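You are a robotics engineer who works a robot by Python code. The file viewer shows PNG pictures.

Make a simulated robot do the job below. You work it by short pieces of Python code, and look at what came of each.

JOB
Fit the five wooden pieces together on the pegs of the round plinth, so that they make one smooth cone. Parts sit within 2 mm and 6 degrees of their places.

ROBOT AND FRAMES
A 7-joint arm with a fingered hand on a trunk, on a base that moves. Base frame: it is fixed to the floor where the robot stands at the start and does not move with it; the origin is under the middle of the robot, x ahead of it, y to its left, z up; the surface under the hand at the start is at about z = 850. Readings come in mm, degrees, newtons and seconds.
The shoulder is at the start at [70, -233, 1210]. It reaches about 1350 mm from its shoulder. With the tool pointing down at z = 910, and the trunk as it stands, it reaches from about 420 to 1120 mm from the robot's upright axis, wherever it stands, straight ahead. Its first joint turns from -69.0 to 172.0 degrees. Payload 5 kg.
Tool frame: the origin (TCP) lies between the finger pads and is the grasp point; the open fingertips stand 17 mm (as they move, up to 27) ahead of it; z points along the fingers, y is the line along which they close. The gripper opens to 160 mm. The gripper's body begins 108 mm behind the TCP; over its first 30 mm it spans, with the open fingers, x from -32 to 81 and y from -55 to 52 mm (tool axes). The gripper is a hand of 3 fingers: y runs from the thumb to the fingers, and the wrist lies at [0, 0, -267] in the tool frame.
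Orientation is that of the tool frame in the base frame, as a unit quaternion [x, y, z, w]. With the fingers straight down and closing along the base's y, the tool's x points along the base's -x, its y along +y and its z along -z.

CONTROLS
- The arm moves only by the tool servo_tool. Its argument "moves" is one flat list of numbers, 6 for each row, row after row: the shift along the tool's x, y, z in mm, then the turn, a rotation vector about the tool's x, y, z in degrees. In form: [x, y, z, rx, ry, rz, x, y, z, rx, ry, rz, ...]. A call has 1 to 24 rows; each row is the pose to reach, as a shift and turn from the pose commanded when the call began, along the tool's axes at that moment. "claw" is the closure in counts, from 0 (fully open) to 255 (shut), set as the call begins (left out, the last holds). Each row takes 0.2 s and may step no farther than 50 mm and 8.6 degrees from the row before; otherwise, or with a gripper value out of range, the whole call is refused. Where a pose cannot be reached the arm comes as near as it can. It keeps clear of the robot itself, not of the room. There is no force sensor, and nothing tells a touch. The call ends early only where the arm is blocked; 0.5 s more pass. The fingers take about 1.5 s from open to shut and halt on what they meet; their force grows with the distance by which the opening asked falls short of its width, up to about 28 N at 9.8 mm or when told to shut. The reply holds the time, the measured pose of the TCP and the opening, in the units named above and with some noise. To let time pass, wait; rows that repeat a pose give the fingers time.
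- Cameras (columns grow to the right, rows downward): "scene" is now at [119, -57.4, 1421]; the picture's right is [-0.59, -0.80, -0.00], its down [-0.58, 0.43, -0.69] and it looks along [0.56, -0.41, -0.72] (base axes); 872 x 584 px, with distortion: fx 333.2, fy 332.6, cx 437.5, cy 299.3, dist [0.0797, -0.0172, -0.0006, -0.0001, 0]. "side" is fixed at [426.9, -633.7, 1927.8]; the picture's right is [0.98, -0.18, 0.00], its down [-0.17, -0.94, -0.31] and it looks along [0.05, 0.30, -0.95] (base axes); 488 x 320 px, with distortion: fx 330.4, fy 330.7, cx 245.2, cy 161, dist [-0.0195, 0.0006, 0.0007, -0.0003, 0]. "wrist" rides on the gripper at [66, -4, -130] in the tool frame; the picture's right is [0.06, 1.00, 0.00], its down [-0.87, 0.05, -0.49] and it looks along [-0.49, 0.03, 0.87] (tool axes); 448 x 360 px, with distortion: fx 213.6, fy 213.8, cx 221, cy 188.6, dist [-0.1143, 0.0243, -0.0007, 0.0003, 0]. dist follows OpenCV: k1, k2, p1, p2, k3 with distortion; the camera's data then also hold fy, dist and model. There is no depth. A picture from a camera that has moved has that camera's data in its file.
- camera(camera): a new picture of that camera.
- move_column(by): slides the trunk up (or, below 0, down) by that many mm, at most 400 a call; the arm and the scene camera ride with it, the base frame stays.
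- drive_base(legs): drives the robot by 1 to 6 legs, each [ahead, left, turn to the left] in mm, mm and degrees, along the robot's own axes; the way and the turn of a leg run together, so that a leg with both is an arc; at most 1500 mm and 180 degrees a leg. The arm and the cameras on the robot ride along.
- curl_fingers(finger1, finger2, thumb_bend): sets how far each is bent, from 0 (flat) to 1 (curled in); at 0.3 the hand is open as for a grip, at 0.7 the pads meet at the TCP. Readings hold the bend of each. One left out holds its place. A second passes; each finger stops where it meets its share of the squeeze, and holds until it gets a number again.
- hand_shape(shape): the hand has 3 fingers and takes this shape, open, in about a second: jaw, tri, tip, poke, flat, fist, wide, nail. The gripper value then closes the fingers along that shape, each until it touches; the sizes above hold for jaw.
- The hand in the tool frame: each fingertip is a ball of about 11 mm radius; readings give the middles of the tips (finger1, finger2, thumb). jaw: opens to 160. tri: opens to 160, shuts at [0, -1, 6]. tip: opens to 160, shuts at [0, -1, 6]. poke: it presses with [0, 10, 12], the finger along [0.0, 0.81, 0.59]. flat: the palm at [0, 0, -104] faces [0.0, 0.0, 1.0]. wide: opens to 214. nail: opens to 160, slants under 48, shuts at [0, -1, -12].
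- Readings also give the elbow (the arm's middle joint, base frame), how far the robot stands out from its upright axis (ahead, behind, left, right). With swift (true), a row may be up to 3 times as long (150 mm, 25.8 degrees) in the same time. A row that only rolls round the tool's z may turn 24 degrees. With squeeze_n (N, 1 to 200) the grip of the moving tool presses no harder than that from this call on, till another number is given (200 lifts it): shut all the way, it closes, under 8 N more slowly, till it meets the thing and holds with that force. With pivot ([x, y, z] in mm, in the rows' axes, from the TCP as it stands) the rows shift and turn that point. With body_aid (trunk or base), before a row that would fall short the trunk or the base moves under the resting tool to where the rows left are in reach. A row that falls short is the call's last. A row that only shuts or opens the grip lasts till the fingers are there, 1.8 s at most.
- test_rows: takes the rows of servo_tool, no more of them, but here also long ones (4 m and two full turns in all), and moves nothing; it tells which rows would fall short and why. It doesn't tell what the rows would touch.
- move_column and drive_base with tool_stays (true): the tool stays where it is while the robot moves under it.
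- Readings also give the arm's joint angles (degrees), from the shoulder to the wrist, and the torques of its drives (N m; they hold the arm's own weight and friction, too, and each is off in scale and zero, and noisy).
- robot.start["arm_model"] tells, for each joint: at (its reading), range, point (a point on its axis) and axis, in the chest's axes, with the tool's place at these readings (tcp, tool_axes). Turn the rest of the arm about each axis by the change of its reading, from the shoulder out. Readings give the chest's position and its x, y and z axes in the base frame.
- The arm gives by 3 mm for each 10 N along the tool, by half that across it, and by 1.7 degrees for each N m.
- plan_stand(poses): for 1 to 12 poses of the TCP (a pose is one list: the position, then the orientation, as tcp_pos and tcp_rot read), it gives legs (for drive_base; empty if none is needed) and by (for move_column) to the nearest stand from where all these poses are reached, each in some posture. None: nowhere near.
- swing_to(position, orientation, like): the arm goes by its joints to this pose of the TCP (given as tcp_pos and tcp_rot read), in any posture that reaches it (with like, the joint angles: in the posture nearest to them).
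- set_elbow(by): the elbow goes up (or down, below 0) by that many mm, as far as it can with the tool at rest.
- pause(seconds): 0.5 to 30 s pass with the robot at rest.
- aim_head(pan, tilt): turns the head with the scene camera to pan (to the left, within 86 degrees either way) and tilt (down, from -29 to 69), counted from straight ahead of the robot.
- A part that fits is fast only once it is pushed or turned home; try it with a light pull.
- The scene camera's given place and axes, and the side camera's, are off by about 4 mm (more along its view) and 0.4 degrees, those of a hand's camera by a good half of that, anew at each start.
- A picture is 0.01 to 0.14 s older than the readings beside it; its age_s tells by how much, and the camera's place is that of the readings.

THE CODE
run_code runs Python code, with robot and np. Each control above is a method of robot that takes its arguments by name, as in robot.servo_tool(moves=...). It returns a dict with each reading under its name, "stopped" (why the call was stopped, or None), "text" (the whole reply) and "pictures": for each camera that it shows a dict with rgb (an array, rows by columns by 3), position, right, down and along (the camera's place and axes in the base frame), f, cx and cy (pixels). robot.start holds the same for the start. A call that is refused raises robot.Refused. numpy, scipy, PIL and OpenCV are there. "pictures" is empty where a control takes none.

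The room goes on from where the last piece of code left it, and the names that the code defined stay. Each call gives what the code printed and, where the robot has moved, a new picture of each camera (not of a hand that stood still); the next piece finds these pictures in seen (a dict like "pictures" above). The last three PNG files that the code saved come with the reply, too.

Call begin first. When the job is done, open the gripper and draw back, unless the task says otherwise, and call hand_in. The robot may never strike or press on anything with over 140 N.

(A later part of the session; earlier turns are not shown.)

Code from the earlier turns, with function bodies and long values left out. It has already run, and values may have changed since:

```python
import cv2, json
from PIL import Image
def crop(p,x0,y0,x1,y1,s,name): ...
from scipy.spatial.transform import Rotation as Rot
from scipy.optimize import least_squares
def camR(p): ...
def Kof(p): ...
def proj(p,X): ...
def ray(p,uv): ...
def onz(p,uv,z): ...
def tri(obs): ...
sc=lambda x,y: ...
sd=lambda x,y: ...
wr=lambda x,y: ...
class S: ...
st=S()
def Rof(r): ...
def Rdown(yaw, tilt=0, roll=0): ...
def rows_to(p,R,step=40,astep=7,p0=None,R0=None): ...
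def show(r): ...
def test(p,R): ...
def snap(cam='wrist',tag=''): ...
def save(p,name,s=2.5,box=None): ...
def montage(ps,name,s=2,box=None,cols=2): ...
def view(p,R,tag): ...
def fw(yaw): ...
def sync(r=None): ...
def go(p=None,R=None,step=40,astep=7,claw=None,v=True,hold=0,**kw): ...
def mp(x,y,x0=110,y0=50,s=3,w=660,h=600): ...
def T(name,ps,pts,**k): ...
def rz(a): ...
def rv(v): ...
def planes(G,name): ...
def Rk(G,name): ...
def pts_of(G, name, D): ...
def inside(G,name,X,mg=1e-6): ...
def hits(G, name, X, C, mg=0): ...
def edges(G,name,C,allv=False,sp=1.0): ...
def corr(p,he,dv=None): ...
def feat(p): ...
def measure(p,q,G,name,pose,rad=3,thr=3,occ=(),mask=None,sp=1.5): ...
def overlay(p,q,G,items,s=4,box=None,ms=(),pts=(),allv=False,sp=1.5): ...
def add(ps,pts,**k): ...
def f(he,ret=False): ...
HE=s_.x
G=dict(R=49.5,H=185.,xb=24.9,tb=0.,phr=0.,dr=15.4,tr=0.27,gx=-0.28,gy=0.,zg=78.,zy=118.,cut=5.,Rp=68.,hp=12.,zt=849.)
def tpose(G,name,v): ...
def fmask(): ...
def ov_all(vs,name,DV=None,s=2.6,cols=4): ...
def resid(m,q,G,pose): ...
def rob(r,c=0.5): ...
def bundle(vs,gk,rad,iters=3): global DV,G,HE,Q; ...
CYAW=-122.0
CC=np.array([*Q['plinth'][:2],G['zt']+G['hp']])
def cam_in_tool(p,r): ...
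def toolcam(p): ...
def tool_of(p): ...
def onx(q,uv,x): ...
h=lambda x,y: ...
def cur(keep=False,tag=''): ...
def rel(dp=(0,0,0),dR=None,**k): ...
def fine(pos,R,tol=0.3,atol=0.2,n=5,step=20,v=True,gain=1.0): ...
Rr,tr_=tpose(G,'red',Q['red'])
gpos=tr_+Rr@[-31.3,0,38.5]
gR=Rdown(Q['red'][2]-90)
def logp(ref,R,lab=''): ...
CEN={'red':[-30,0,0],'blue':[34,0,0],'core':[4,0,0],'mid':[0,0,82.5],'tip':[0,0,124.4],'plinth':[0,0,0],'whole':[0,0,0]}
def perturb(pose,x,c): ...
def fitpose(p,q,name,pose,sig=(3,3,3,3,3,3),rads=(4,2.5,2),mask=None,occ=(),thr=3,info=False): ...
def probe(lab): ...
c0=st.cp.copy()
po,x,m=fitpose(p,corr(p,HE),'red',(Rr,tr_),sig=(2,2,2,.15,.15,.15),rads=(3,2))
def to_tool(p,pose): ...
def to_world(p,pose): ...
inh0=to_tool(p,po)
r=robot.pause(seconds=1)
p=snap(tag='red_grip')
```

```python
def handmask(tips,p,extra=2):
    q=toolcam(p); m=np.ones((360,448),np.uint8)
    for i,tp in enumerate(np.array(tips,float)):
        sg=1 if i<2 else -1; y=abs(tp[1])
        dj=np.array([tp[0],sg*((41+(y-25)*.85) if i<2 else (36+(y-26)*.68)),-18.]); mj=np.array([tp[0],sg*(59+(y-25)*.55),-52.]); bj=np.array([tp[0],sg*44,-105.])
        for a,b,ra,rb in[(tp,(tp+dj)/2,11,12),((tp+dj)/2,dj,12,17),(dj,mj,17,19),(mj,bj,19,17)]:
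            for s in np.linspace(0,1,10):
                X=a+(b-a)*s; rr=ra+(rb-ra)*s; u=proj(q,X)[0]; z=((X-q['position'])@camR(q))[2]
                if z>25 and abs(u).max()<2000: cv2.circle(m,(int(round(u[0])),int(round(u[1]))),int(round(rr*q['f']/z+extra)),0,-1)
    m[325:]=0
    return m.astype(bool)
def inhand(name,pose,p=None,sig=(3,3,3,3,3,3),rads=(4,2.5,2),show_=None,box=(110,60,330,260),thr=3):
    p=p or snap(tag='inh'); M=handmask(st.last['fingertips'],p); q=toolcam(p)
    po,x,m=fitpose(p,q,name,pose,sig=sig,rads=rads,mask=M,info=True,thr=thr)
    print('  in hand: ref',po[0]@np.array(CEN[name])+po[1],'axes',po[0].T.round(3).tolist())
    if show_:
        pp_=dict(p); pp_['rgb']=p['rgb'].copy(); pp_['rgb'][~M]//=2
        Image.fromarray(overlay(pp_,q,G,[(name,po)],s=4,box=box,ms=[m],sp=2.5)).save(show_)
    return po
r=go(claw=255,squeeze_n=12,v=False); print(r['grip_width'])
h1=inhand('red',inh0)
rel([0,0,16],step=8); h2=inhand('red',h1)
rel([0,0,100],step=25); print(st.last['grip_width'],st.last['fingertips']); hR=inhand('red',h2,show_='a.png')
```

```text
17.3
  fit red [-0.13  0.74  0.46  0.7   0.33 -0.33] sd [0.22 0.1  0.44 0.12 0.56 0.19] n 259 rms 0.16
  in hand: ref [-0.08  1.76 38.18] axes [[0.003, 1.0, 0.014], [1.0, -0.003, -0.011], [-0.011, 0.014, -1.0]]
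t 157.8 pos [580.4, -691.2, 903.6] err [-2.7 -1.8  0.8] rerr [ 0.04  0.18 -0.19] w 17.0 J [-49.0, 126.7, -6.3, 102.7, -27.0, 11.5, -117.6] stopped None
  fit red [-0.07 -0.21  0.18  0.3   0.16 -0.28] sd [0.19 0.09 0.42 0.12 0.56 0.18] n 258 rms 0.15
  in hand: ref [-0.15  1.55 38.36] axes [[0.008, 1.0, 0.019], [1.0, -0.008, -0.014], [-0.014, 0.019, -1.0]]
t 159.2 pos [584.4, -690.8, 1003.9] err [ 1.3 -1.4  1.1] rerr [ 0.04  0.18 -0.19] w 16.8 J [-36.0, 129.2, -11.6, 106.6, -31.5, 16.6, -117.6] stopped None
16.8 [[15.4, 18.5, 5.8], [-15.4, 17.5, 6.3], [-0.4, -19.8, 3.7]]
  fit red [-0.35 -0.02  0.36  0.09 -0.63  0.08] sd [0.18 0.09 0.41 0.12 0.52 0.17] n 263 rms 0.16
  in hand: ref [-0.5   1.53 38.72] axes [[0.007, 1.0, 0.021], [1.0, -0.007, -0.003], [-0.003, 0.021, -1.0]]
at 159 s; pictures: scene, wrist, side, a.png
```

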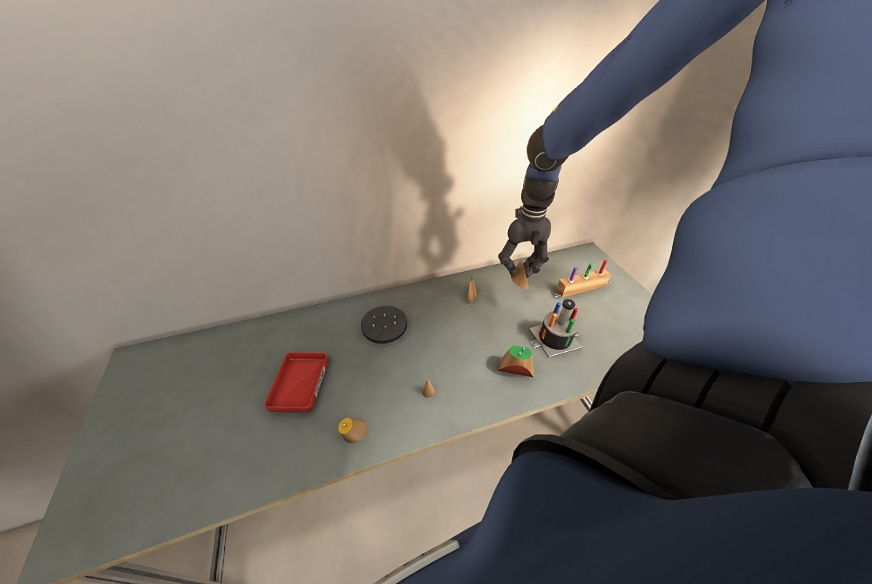

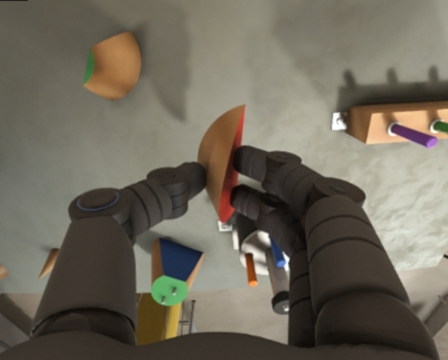

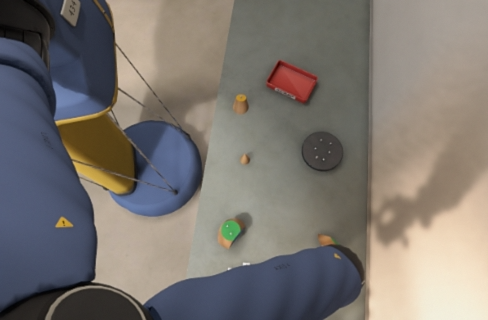

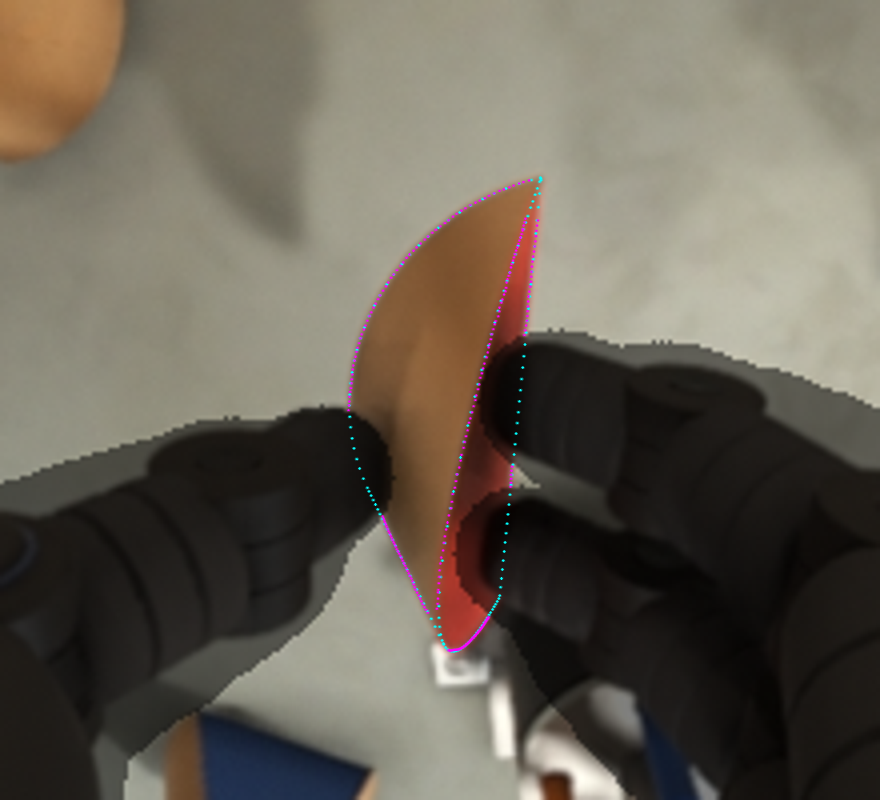

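```python
TGT=(rz(CYAW),CC.copy())
PEGS=np.array([[34.28,-12.16,11],[34.28,12.16,11],[-29.97,-17.08,11],[-29.97,17.08,11],[6.12,-26.02,11],[2.15,22.0,11]])
def tool_for(tgt,inh,up=(0,0,0)):
    R=tgt[0]@inh[0].T; return tgt[1]+np.array(up,float)-R@inh[1],R
def piecemask(q,name,pose,grow=3,shape=(360,448)):
    D=edges(G,name,pose[0].T@(q['position']-pose[1]),True,sp=2); u=proj(q,pts_of(G,name,D)@pose[0].T+pose[1])
    m=np.zeros(shape,np.uint8); cv2.fillConvexPoly(m,cv2.convexHull(u.round().astype(np.int32)),1)
    if grow: m=cv2.dilate(m,np.ones((2*grow+1,2*grow+1),np.uint8))
    return m==0
def fitmulti(p,q,items,pose,sig,rads=(3,2),info=True,thr=3,c=(0,0,0)):
    # items: (name, relative pose or None, mask, occluders as names)
    x=np.zeros(6); sig=np.array(sig,float)
    comp=lambda P_,r: P_ if r is None else (P_[0]@r[0],P_[0]@r[1]+P_[1])
    for rad in rads:
        P_=perturb(pose,x,c); ms=[]; Xs=[]
        for name,r,M in items:
            occ=[(n2,comp(P_,r2)) for n2,r2,_ in items if n2!=name]
            m=measure(p,q,G,name,comp(P_,r),rad=rad,mask=M,occ=occ,thr=thr,sp=1.5); ms.append(m)
            X=pts_of(G,name,m['D']); Xs.append(X if r is None else X@r[0].T+r[1])
        X=np.vstack(Xs); mm,nn,ww=[np.concatenate([m[k] for m in ms]) for k in 'mnw']
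        def f(x):
            R,t=perturb(pose,x,c); return np.r_[rob(((proj(q,X@R.T+t)-mm)*nn).sum(1)*ww)/0.8,x/sig]
        s=least_squares(f,x,max_nfev=20); x=s.x
    if info: print('  base fit',x,'sd',np.sqrt(np.diag(np.linalg.inv(s.jac.T@s.jac))),'n',[len(m['D']) for m in ms],'rms %.2f'%(np.std(s.fun)*.8))
    return perturb(pose,x,c),ms
def look(name,inh,placed=(),out='a.png',hs=(1,1,1,1,1,1),box=(110,50,330,270),refit=True,extra=None,gam=0.75):
    p=snap(tag='look'); M=handmask(st.last['fingertips'],p); qt=toolcam(p); q=corr(p,HE); m=None
    if refit: inh,x,m=fitpose(p,qt,name,inh,sig=hs,rads=(2.5,2),mask=M,info=True)
    M2=M&piecemask(qt,name,inh)
    base,ms=fitmulti(p,q,[('plinth',None,M2)]+[(n,r,M2) for n,r in placed],TGT,(1,1,.7,.15,.15,.12))
    W=to_world(p,inh); Rr_=base[0].T@W[0]; c=np.array(CEN[name],float); e=base[0].T@(W[0]@c+W[1]-base[1])-c
    a=Rot.from_matrix(Rr_).as_rotvec(degrees=True); print('  OFFSET (cone frame)',e,'rot',a,' hand ref',inh[0]@c+inh[1])
    if out:
        pp_=dict(p); pp_['rgb']=(255*(p['rgb']/255.)**gam).astype(np.uint8)
        P_=PEGS if extra is None else extra
        Image.fromarray(overlay(pp_,q,G,[(name,W),('plinth',base)]+[(n,base if r is None else (base[0]@r[0],base[0]@r[1]+base[1])) for n,r in placed],s=4.5,box=box,pts=[P_@base[0].T+base[1]],sp=2.5)).save(out)
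    st.base=base; st.p=p
    return inh,e,a
pos,R=tool_for(TGT,hR,(0,0,100)); print(test(pos,R))
go(pos,R); pos,R=tool_for(TGT,hR,(0,0,30)); go(pos,R,step=20)
hR,e,a=look('red',hR)
```

```text
every row is in reach
fingertips at the last pose, as now bent (base frame): [[774.0, -307.0, 996.0], [749.0, -290.0, 996.0], [782.0, -267.0, 997.0]]
t 162.6 pos [772.6, -282.8, 1000.9] err [ 1.6 -1.6 -0.4] rerr [ 0.07  0.32 -0.03] w 16.7 J [-66.0, 146.7, 40.7, 101.8, -52.9, 13.0, -83.7] stopped None
ODD [ 770.97 -281.21  931.31] t: 163.7
tcp_pos: [771.0, -284.0, 998.4]
tcp_rot: [0.96, -0.279, -0.007, 0.01]
grip_width: 16.7
shape: jaw
bend: [0.67, 0.66, 0.66]
fingertips: [[15.4, 18.5, 5.8], [-15.4, 17.5, 6.3], [-0.4, -19.8, 3.7]]
joint angles: [-66.2, 146.6, 40.5, 101.8, -52.7, 12.7, -83.8]
joint torques: [73.16, 6.76, 17.39, -4.03, 0.16, 0.03, -0.26]
elbow: [522.8, -520.2, 1614.6]
out of reach, approached as far as the arm can: row 1 (row 1: joint 1, 2 at its end (1 is at the shoulder); short by 14.0 mm and 0.0 degrees)
joints allow a turn about the tool's z of: [250.0, -80.0]
trunk travel left (down, up): [-832.0, 108.0]
robot x, y, heading: [-4.8, -0.6, -0.1]
stands out: [858.0, 280.0, 280.0, 628.0]
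chest position: [6.6, -5.9, 1441.2]
chest axes: [[1.0, 0.0, -0.0049], [0.0, 1.0, 0.004], [0.0049, -0.004, 1.0]]
head pan, tilt: [-36.4, 45.7]
Traceback (most recent call last):
  File "code26", line 41, in <module>
    go(pos,R); pos,R=tool_for(TGT,hR,(0,0,30)); go(pos,R,step=20)
                                                ~~^^^^^^^^^^^^^^^
  File "code10", line 13, in go
    print('ODD',st.cp,r['text']); sync(r); raise RuntimeError('stopped')
                                           ^^^^^^^^^^^^^^^^^^^^^^^^^^^^^
RuntimeError: stopped
at 164 s; pictures: scene, wrist, side
```

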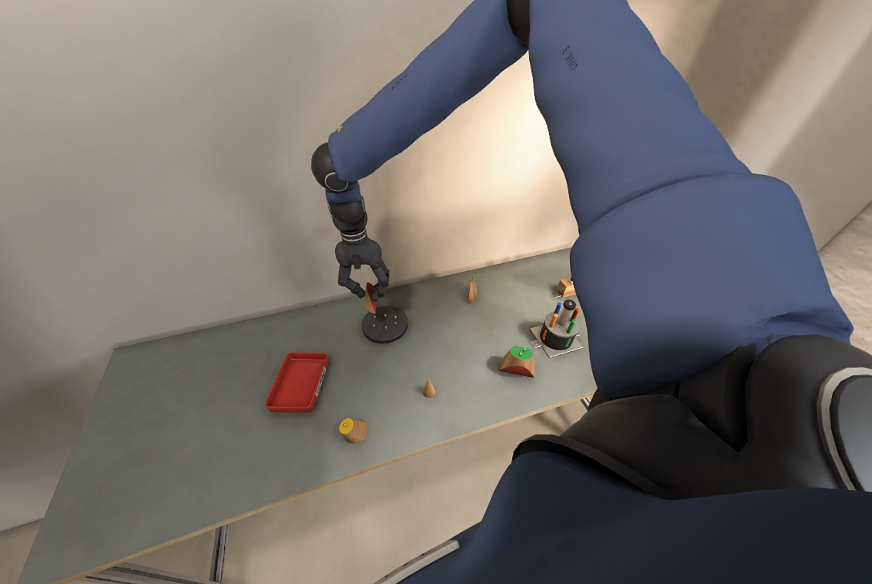

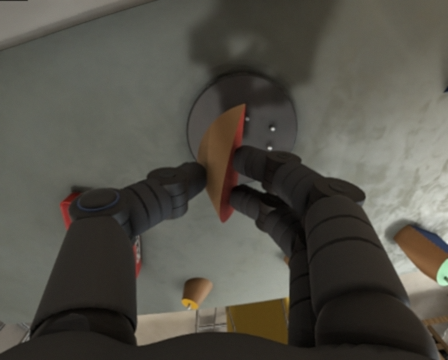

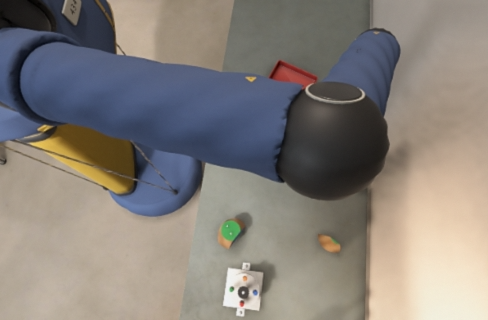

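```python
r=robot.move_column(by=-150,tool_stays=True); sync(r); show(r); print(r['elbow'],r['chest position'])
r=robot.set_elbow(by=-100); sync(r); show(r); print(r['elbow'],r['text'][-400:])
pos,R=tool_for(TGT,hR,(0,0,0)); print(test(pos,R))
```

```text
t 166.7 pos [769.7, -284.4, 998.3] err [0. 0. 0.] rerr [0. 0. 0.] w 16.7 J [-54.4, 145.5, 42.5, 104.3, -60.0, 22.0, -84.4] stopped None
[473.8, -532.2, 1548.7] [5.8, -4.9, 1292.7]
t 167.9 pos [769.6, -284.8, 997.8] err [0. 0. 0.] rerr [0. 0. 0.] w 16.7 J [-66.0, 138.7, 62.5, 102.6, -76.5, 15.1, -89.0] stopped None
[482.5, -577.6, 1455.9] .7, 62.5, 102.6, -76.5, 15.1, -89.0]
joint torques: [70.55, 9.32, 21.5, -4.33, 0.11, -0.19, -0.17]
elbow: [482.5, -577.6, 1455.9]
trunk travel left (down, up): [-682.0, 258.0]
robot x, y, heading: [-4.8, -0.6, -0.1]
stands out: [857.0, 280.0, 280.0, 683.0]
chest position: [6.9, -6.1, 1289.5]
chest axes: [[1.0, 0.0, -0.0049], [0.0, 1.0, 0.0047], [0.0049, -0.0047, 1.0]]
head pan, tilt: [-36.4, 45.7]
every row is in reach
fingertips at the last pose, as now bent (base frame): [[776.0, -304.0, 895.0], [751.0, -288.0, 895.0], [784.0, -265.0, 896.0]]
at 168 s; pictures: scene, wrist, side
```

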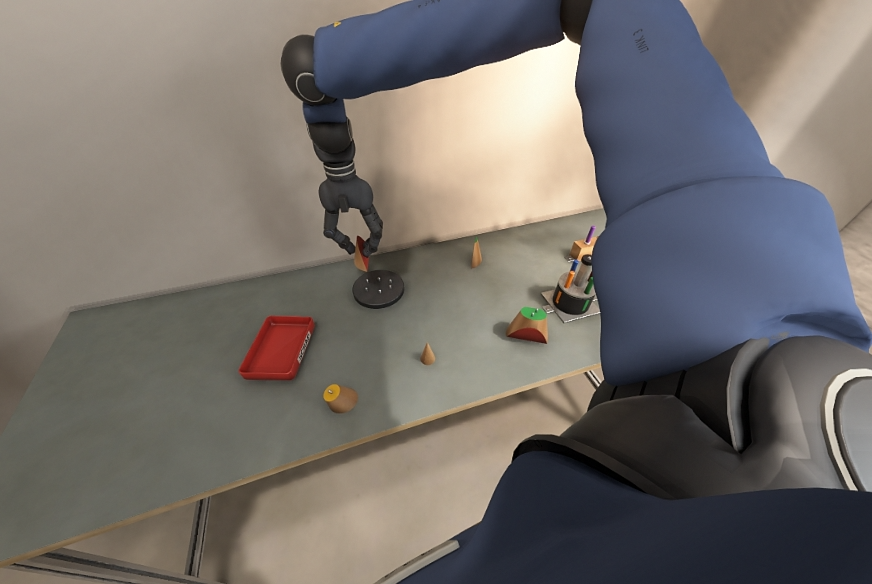

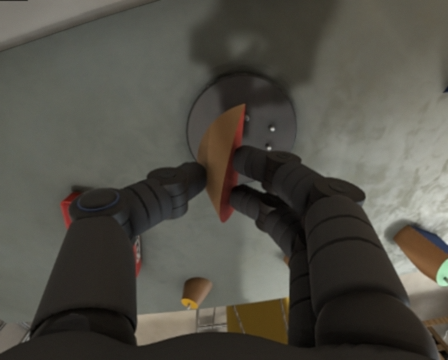

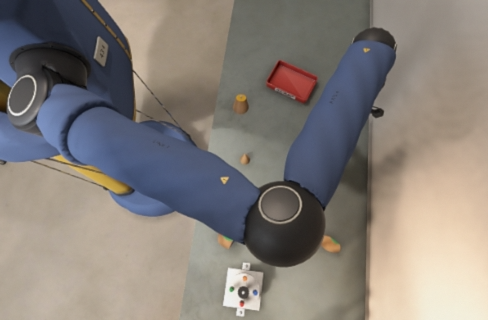

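```python
r=robot.move_column(by=-110,tool_stays=True); sync(r); show(r); print(r['elbow'],r['chest position'])
if r['joint angles'][0]<-52:
    r=robot.set_elbow(by=45); sync(r); show(r)
pos,R=tool_for(TGT,hR,(0,0,30)); go(pos,R,step=20)
hR,e,a=look('red',hR)
```

```text
t 169.9 pos [770.8, -284.9, 998.7] err [0. 0. 0.] rerr [0. 0. 0.] w 16.7 J [-59.0, 139.3, 64.7, 100.9, -82.9, 21.9, -91.4] stopped None
[458.9, -573.5, 1404.8] [4.3, -4.8, 1182.9]
t 171.1 pos [770.7, -284.3, 996.3] err [0. 0. 0.] rerr [0. 0. 0.] w 16.7 J [-52.6, 142.1, 54.5, 101.8, -75.1, 26.0, -89.7] stopped None
t 172.2 pos [770.6, -282.3, 932.1] err [-0.4 -1.1  0.8] rerr [-0.14  0.02 -0.03] w 17.0 J [-54.7, 143.1, 49.5, 103.7, -67.9, 22.5, -86.5] stopped None
  fit red [ 0.88 -0.16 -0.26  0.17  0.52 -0.11] sd [0.18 0.11 0.41 0.13 0.51 0.19] n 258 rms 0.16
  base fit [ 0.82  0.12  0.23 -0.01  0.    0.  ] sd [0.31 0.24 0.44 0.15 0.15 0.12] n [78] rms 0.11
  OFFSET (cone frame) [ 0.4   0.93 29.9 ] rot [0.52 0.07 0.07]  hand ref [ 0.38  1.37 38.46]
at 172 s; pictures: scene, wrist, side, a.png
```

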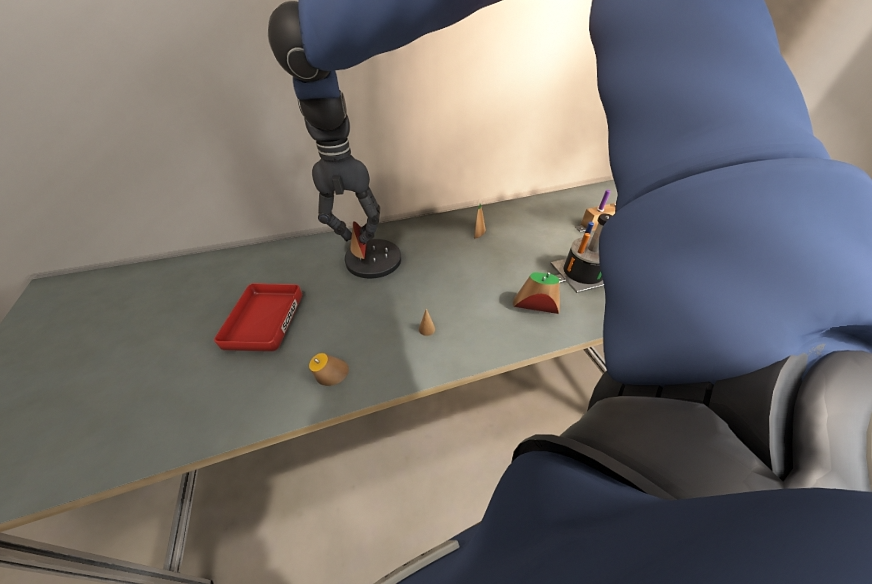

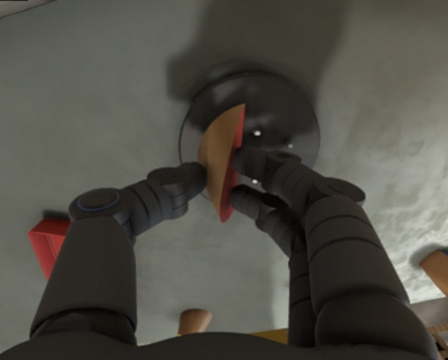

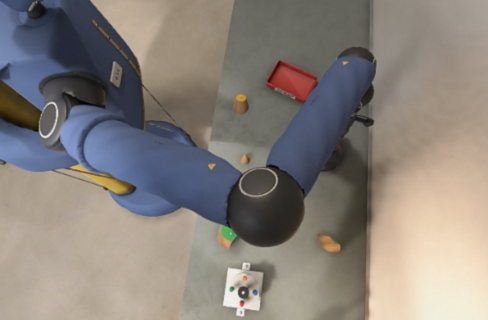

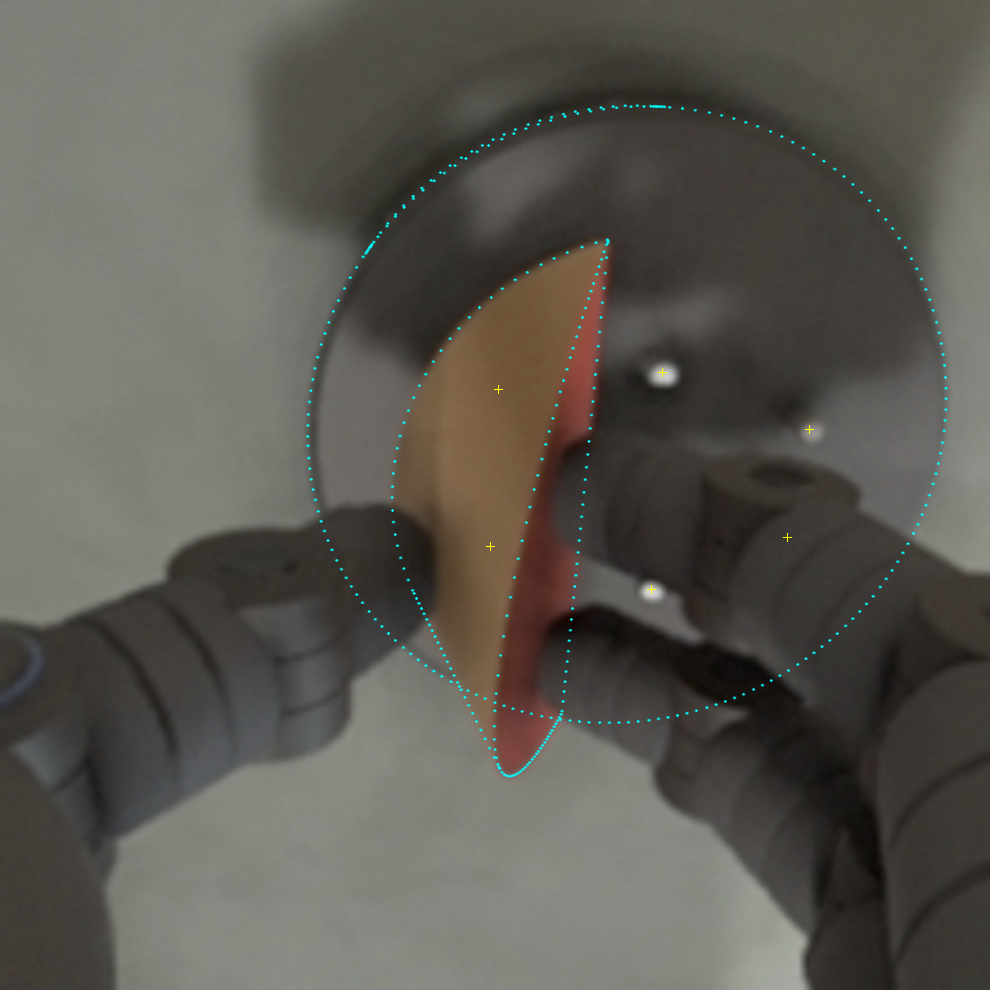

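```python
def nudge(e,a,want,ga=0.7,g=1.0,step=4):
    d=TGT[0]@((np.array(want,float)-e)*[g,g,1]); dR=rv(-ga*(TGT[0]@a))
    # turn about the piece's base
    arm=np.array([0,0,38.]); rel(d+dR@arm-arm,dR,step=step,v=False); st.last=robot.pause(seconds=0.5)
nudge(e,a,[0,0,17],g=0.8,ga=0.5); hR,e,a=look('red',hR)
```

```text
fit red [ 0.06 -0.   -0.14  0.01 -0.13  0.04] sd [0.18 0.11 0.41 0.13 0.51 0.19] n 260 rms 0.15
  base fit [ 0.05 -0.81  0.27 -0.02  0.    0.  ] sd [0.25 0.19 0.35 0.15 0.15 0.12] n [88] rms 0.10
  OFFSET (cone frame) [-1.51  1.12 18.91] rot [0.54 0.17 0.17]  hand ref [ 0.44  1.37 38.32]
at 174 s; pictures: scene, wrist, side, a.png
```

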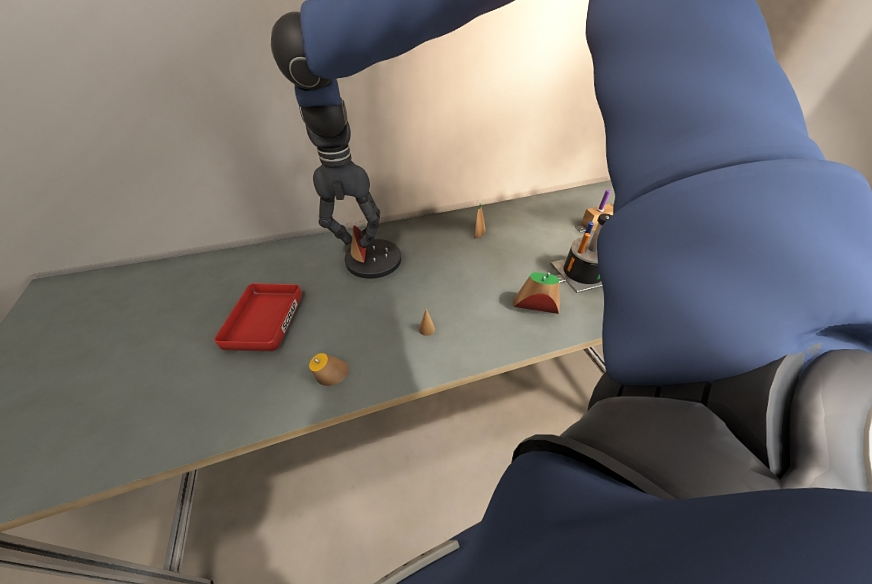

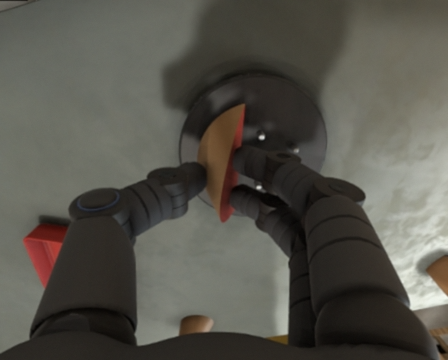

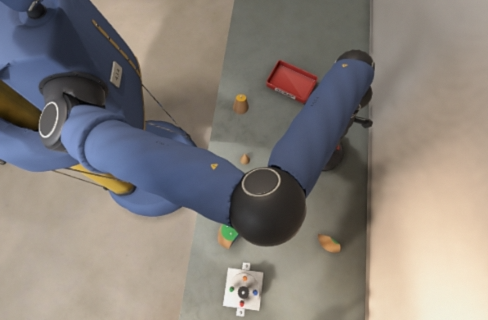

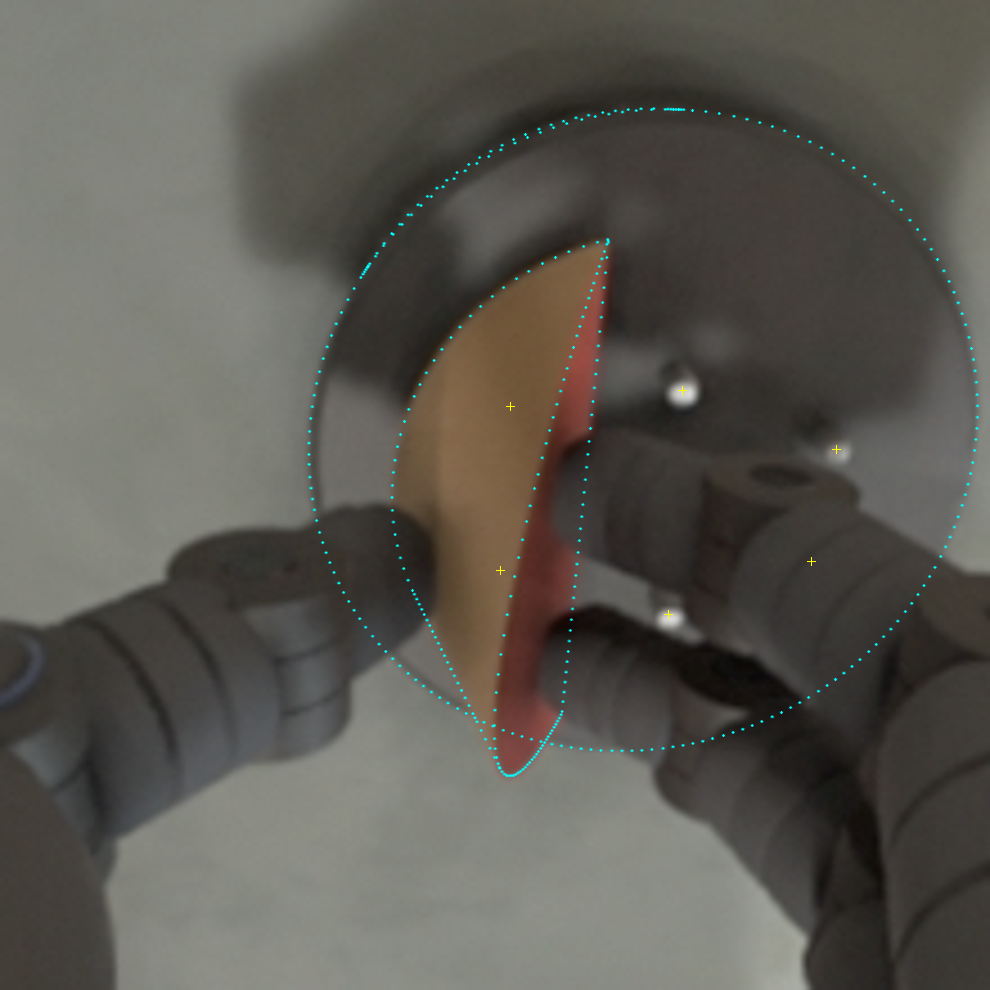

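```python
for i in range(4):
    nudge(e,a,[0,0,16],g=0.7,ga=0.3); hR,e,a=look('red',hR,out=None)
    if np.hypot(*e[:2])<0.55: break
if np.hypot(*e[:2])<0.9:
    z0=(hR[0]@CEN['red']+hR[1])[2]
    for i in range(4):
        nudge(e,a,[0,0,e[2]-2.5],g=0.4,ga=0,step=2.5); hR,e,a=look('red',hR); print(st.last['joint torques'],st.last['grip_width'])
        if z0-(hR[0]@CEN['red']+hR[1])[2]>1.2 or np.linalg.norm(a)>2: break
```

```text
fit red [ 0.01 -0.01 -0.09  0.03 -0.1  -0.02] sd [0.18 0.1  0.4  0.12 0.5  0.18] n 260 rms 0.15
  base fit [ 0.26 -0.16  0.22 -0.01  0.01  0.  ] sd [0.23 0.17 0.32 0.15 0.15 0.12] n [92] rms 0.09
  OFFSET (cone frame) [-0.34  0.57 15.33] rot [0.45 0.29 0.08]  hand ref [ 0.45  1.35 38.23]
  fit red [-0.04 -0.02  0.02  0.01 -0.16  0.04] sd [0.18 0.11 0.42 0.13 0.52 0.19] n 260 rms 0.15
  base fit [-1.25  0.31  0.53  0.    0.01  0.  ] sd [0.29 0.21 0.36 0.15 0.15 0.12] n [80] rms 0.16
  OFFSET (cone frame) [-0.95 -0.11 15.94] rot [-0.33  0.3  -0.26]  hand ref [ 0.41  1.33 38.25]
  fit red [ 0.03  0.01  0.03 -0.02 -0.01  0.07] sd [0.18 0.1  0.4  0.12 0.5  0.18] n 261 rms 0.14
  base fit [-1.17  0.39  0.6  -0.    0.01  0.  ] sd [0.28 0.2  0.35 0.15 0.15 0.12] n [82] rms 0.17
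  OFFSET (cone frame) [-0.74 -0.62 16.14] rot [-0.34  0.29 -0.33]  hand ref [ 0.44  1.35 38.28]
  fit red [-0.01 -0.01 -0.17 -0.    0.03 -0.04] sd [0.18 0.11 0.41 0.13 0.51 0.19] n 259 rms 0.13
  base fit [-0.15  0.6   0.55 -0.    0.01  0.  ] sd [0.28 0.2  0.36 0.15 0.15 0.12] n [81] rms 0.12
  OFFSET (cone frame) [ 0.2   0.15 15.64] rot [-0.22  0.3  -0.28]  hand ref [ 0.43  1.33 38.11]
  fit red [ 0.01 -0.04  0.1   0.08  0.   -0.02] sd [0.19 0.1  0.41 0.12 0.52 0.19] n 260 rms 0.16
  base fit [ 0.15  0.01  1.27 -0.01  0.01  0.  ] sd [0.25 0.18 0.32 0.15 0.15 0.12] n [88] rms 0.18
  OFFSET (cone frame) [ 0.58  0.04 12.9 ] rot [-0.13  0.5  -0.26]  hand ref [ 0.44  1.3  38.21]
[67.91, 9.87, 18.94, -5.16, -0.01, 0.04, -0.31] 16.8
  fit red [ 0.69 -0.27 -0.02  0.43  0.94  0.  ] sd [0.19 0.1  0.43 0.13 0.55 0.19] n 255 rms 0.16
  base fit [-0.06 -0.55 -0.24 -0.01  0.   -0.  ] sd [0.25 0.17 0.3  0.15 0.15 0.12] n [84] rms 0.10
  OFFSET (cone frame) [-0.58  0.42 10.57] rot [ 0.79  0.74 -0.29]  hand ref [ 1.14  1.03 38.19]
[67.79, 10.13, 19.92, -5.28, 0.08, 0.22, -0.13] 16.8
  fit red [ 0.05 -0.2   0.21  0.39  0.38 -0.17] sd [0.2  0.1  0.43 0.13 0.57 0.18] n 251 rms 0.17
  base fit [-0.32 -0.94  0.61 -0.02  0.02  0.  ] sd [0.24 0.17 0.29 0.15 0.15 0.12] n [87] rms 0.16
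  OFFSET (cone frame) [-0.37  0.51  7.94] rot [ 1.07  1.07 -0.19]  hand ref [ 1.18  0.83 38.41]
[68.88, 10.77, 18.97, -5.1, -0.04, 0.08, -0.18] 16.8
  fit red [ 0.27  0.05 -0.03 -0.1   0.26  0.11] sd [0.22 0.1  0.44 0.13 0.57 0.18] n 253 rms 0.18
  base fit [-0.47  0.32  0.09  0.01  0.01 -0.  ] sd [0.23 0.16 0.29 0.15 0.15 0.12] n [93] rms 0.09
  OFFSET (cone frame) [-0.54  0.33  5.16] rot [ 1.42  1.01 -0.22]  hand ref [ 1.46  0.88 38.38]
[68.72, 9.69, 20.32, -4.06, 0.0, 0.11, -0.16] 16.7
at 183 s; pictures: scene, wrist, side, a.png
```

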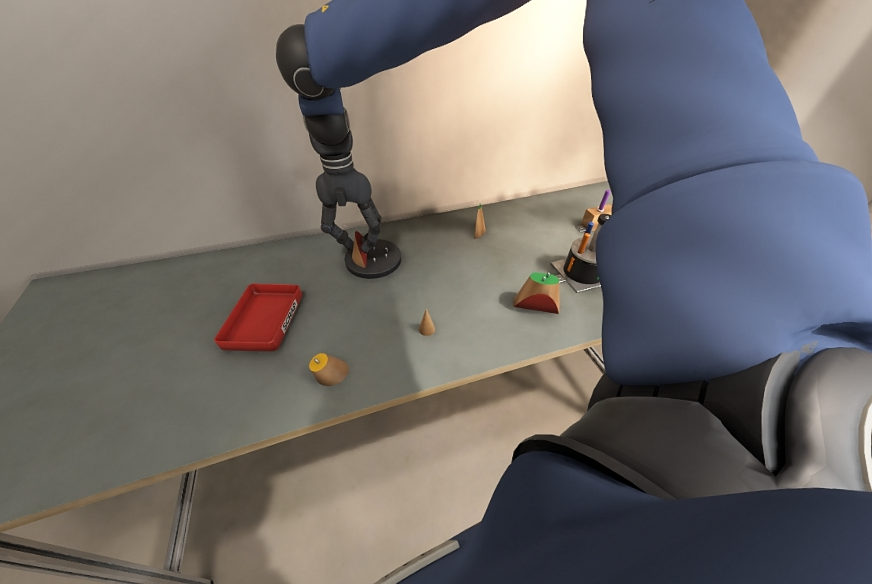

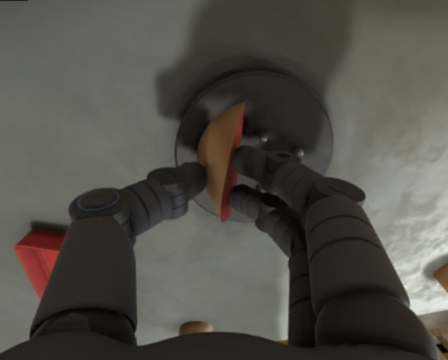

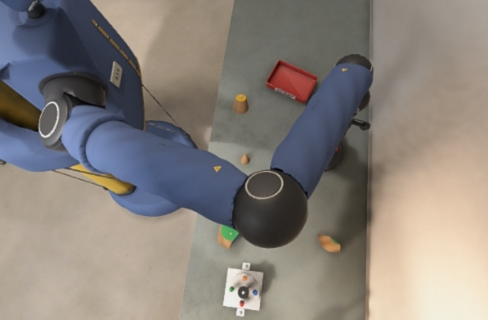

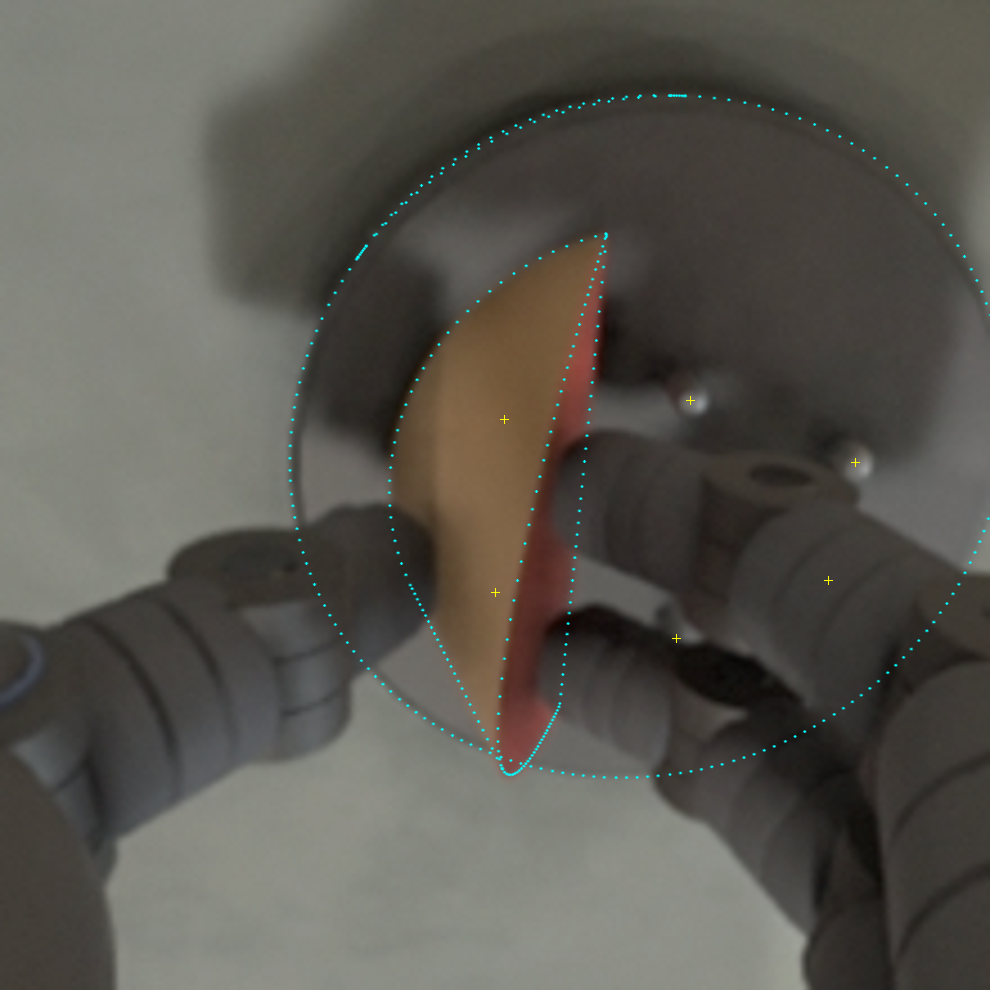

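```python
for i in range(3):
    rel([0,0,-2],step=2,v=False); st.last=robot.pause(seconds=0.5); hR,e,a=look('red',hR); print(st.last['joint torques'],st.last['grip_width'],st.last['tcp_pos'],st.cp)
    if e[2]<0.3: break
```

```text
fit red [-0.78  0.11  0.2  -0.21 -0.84 -0.05] sd [0.24 0.11 0.44 0.13 0.56 0.19] n 256 rms 0.17
  base fit [-0.07 -0.7   0.16 -0.01  0.    0.  ] sd [0.24 0.16 0.28 0.15 0.15 0.12] n [91] rms 0.10
  OFFSET (cone frame) [-0.19  0.09  3.38] rot [ 0.58  0.9  -0.11]  hand ref [ 0.68  0.99 38.58]
[66.54, 10.32, 19.39, -5.44, -0.01, 0.03, -0.23] 16.7 [769.0, -282.5, 905.2] [ 768.54 -282.04  904.1 ]
  fit red [-0.23  0.19  0.04 -0.54 -0.49  0.14] sd [0.24 0.11 0.44 0.13 0.52 0.19] n 258 rms 0.16
  base fit [-1.62 -1.35  0.23  0.    0.01  0.  ] sd [0.23 0.16 0.28 0.15 0.15 0.12] n [93] rms 0.20
  OFFSET (cone frame) [-0.02 -0.17  2.57] rot [ 0.12  0.22 -0.32]  hand ref [ 0.45  1.18 38.63]
[64.18, 10.58, 18.19, -3.58, -0.02, 0.55, -0.2] 16.8 [769.8, -281.9, 904.8] [ 768.54 -282.04  902.1 ]
  fit red [-0.11  0.13 -0.28 -0.19 -0.32  0.06] sd [0.24 0.12 0.44 0.13 0.52 0.2 ] n 259 rms 0.15
  base fit [-1.58 -1.42  0.28 -0.01  0.01  0.  ] sd [0.24 0.17 0.28 0.15 0.15 0.12] n [89] rms 0.20
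  OFFSET (cone frame) [-0.01 -0.21  2.39] rot [-0.19  0.05 -0.37]  hand ref [ 0.34  1.31 38.35]
[62.07, 10.85, 17.1, -3.26, 0.13, 0.52, -0.12] 16.9 [769.9, -281.9, 904.3] [ 768.54 -282.04  900.1 ]
at 186 s; pictures: scene, wrist, side, a.png
```

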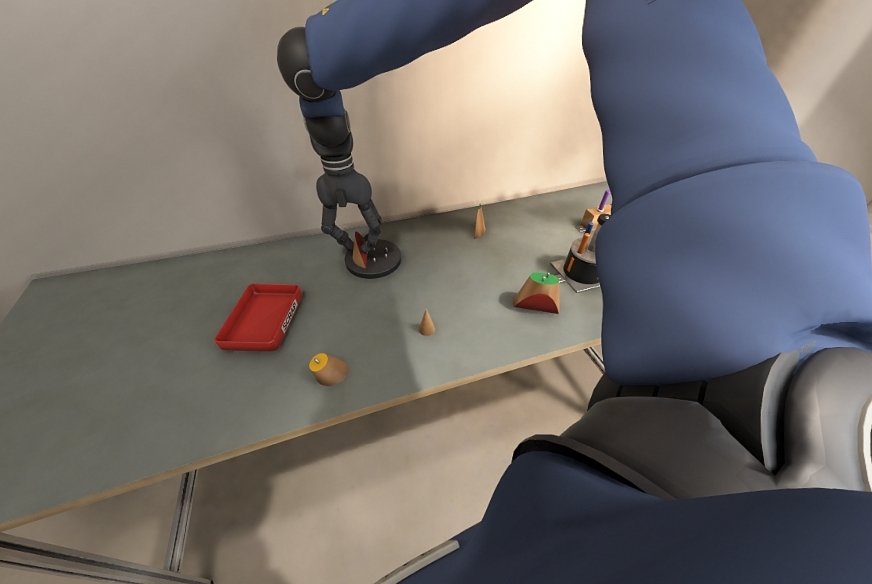

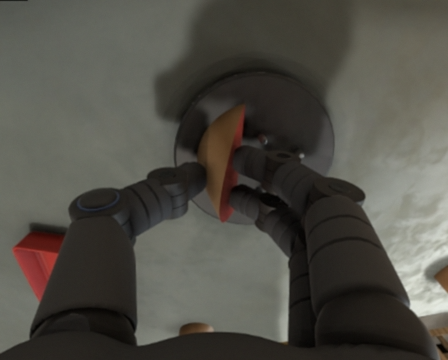

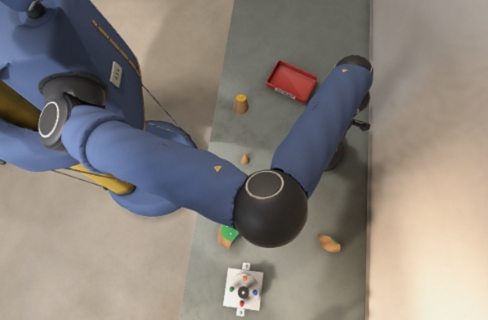

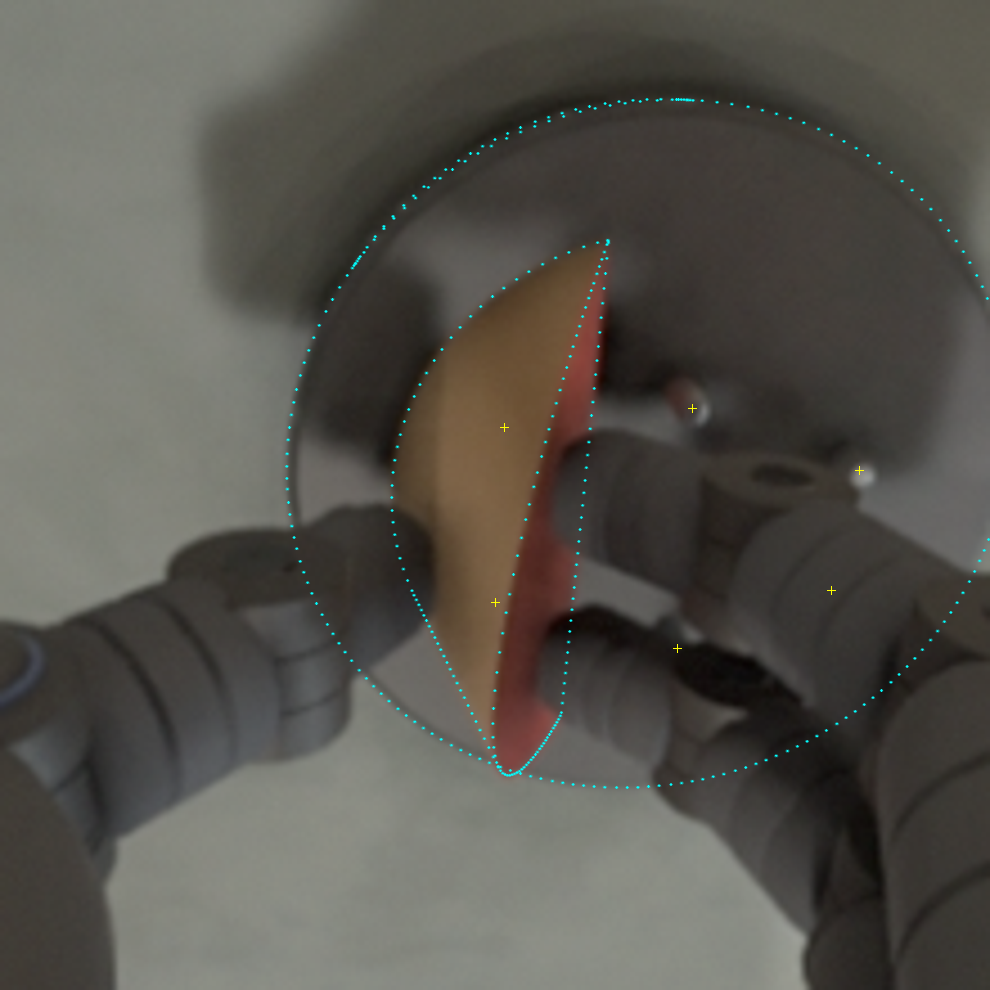

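```python
rel([0,0,2.5],step=2.5,v=False)
r=go(claw=205,v=False); print(r['grip_width'])
r=go(claw=170,v=False); print(r['grip_width'])
p=snap(tag='placed')
rel([0,0,90],step=20)
go(claw=0,v=False)
go([750,-308,1000],Rdown(70))
go([750,-308,990],Rdown(0))
v1=view([765,-305,945],Rdown(0,-35),'asm')
v2=view([765,-320,940],Rdown(-32,-42),'asm')
montage([v1,v2],'a.png',3,box=(80,0,380,260))
```

```text
31.3
53.1
t 190.4 pos [769.3, -280.2, 992.4] err [ 0.8  1.8 -0.2] rerr [ 0.17 -0.17 -0.46] w 53.2 J [-50.4, 143.6, 50.1, 102.7, -70.8, 27.2, -87.7] stopped None
t 194.8 pos [751.3, -308.0, 1001.1] err [1.3 0.  1.1] rerr [ 0.01 -0.41 -0.11] w 159.5 J [-48.3, 139.5, 49.8, 106.0, -71.3, 25.6, -11.0] stopped None
t 197.4 pos [750.8, -308.4, 991.2] err [ 0.8 -0.4  1.2] rerr [ 0.   -0.34 -0.46] w 159.5 J [-48.7, 139.5, 49.3, 106.2, -70.5, 25.2, 59.7] stopped None
t 198.7 pos [764.5, -303.6, 946.6] err [-0.5  1.4  1.6] rerr [ 0.21 -0.17 -0.29] w 159.5 J [-49.8, 129.2, 47.5, 127.1, -56.1, -19.7, 69.4] stopped None
t 200.7 pos [765.7, -318.9, 942.0] err [0.7 1.1 2. ] rerr [ 0.16 -0.28 -0.37] w 159.5 J [-51.9, 146.2, 44.9, 126.4, -74.3, -25.1, 118.9] stopped None
at 201 s; pictures: scene, wrist, side, a.png
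```

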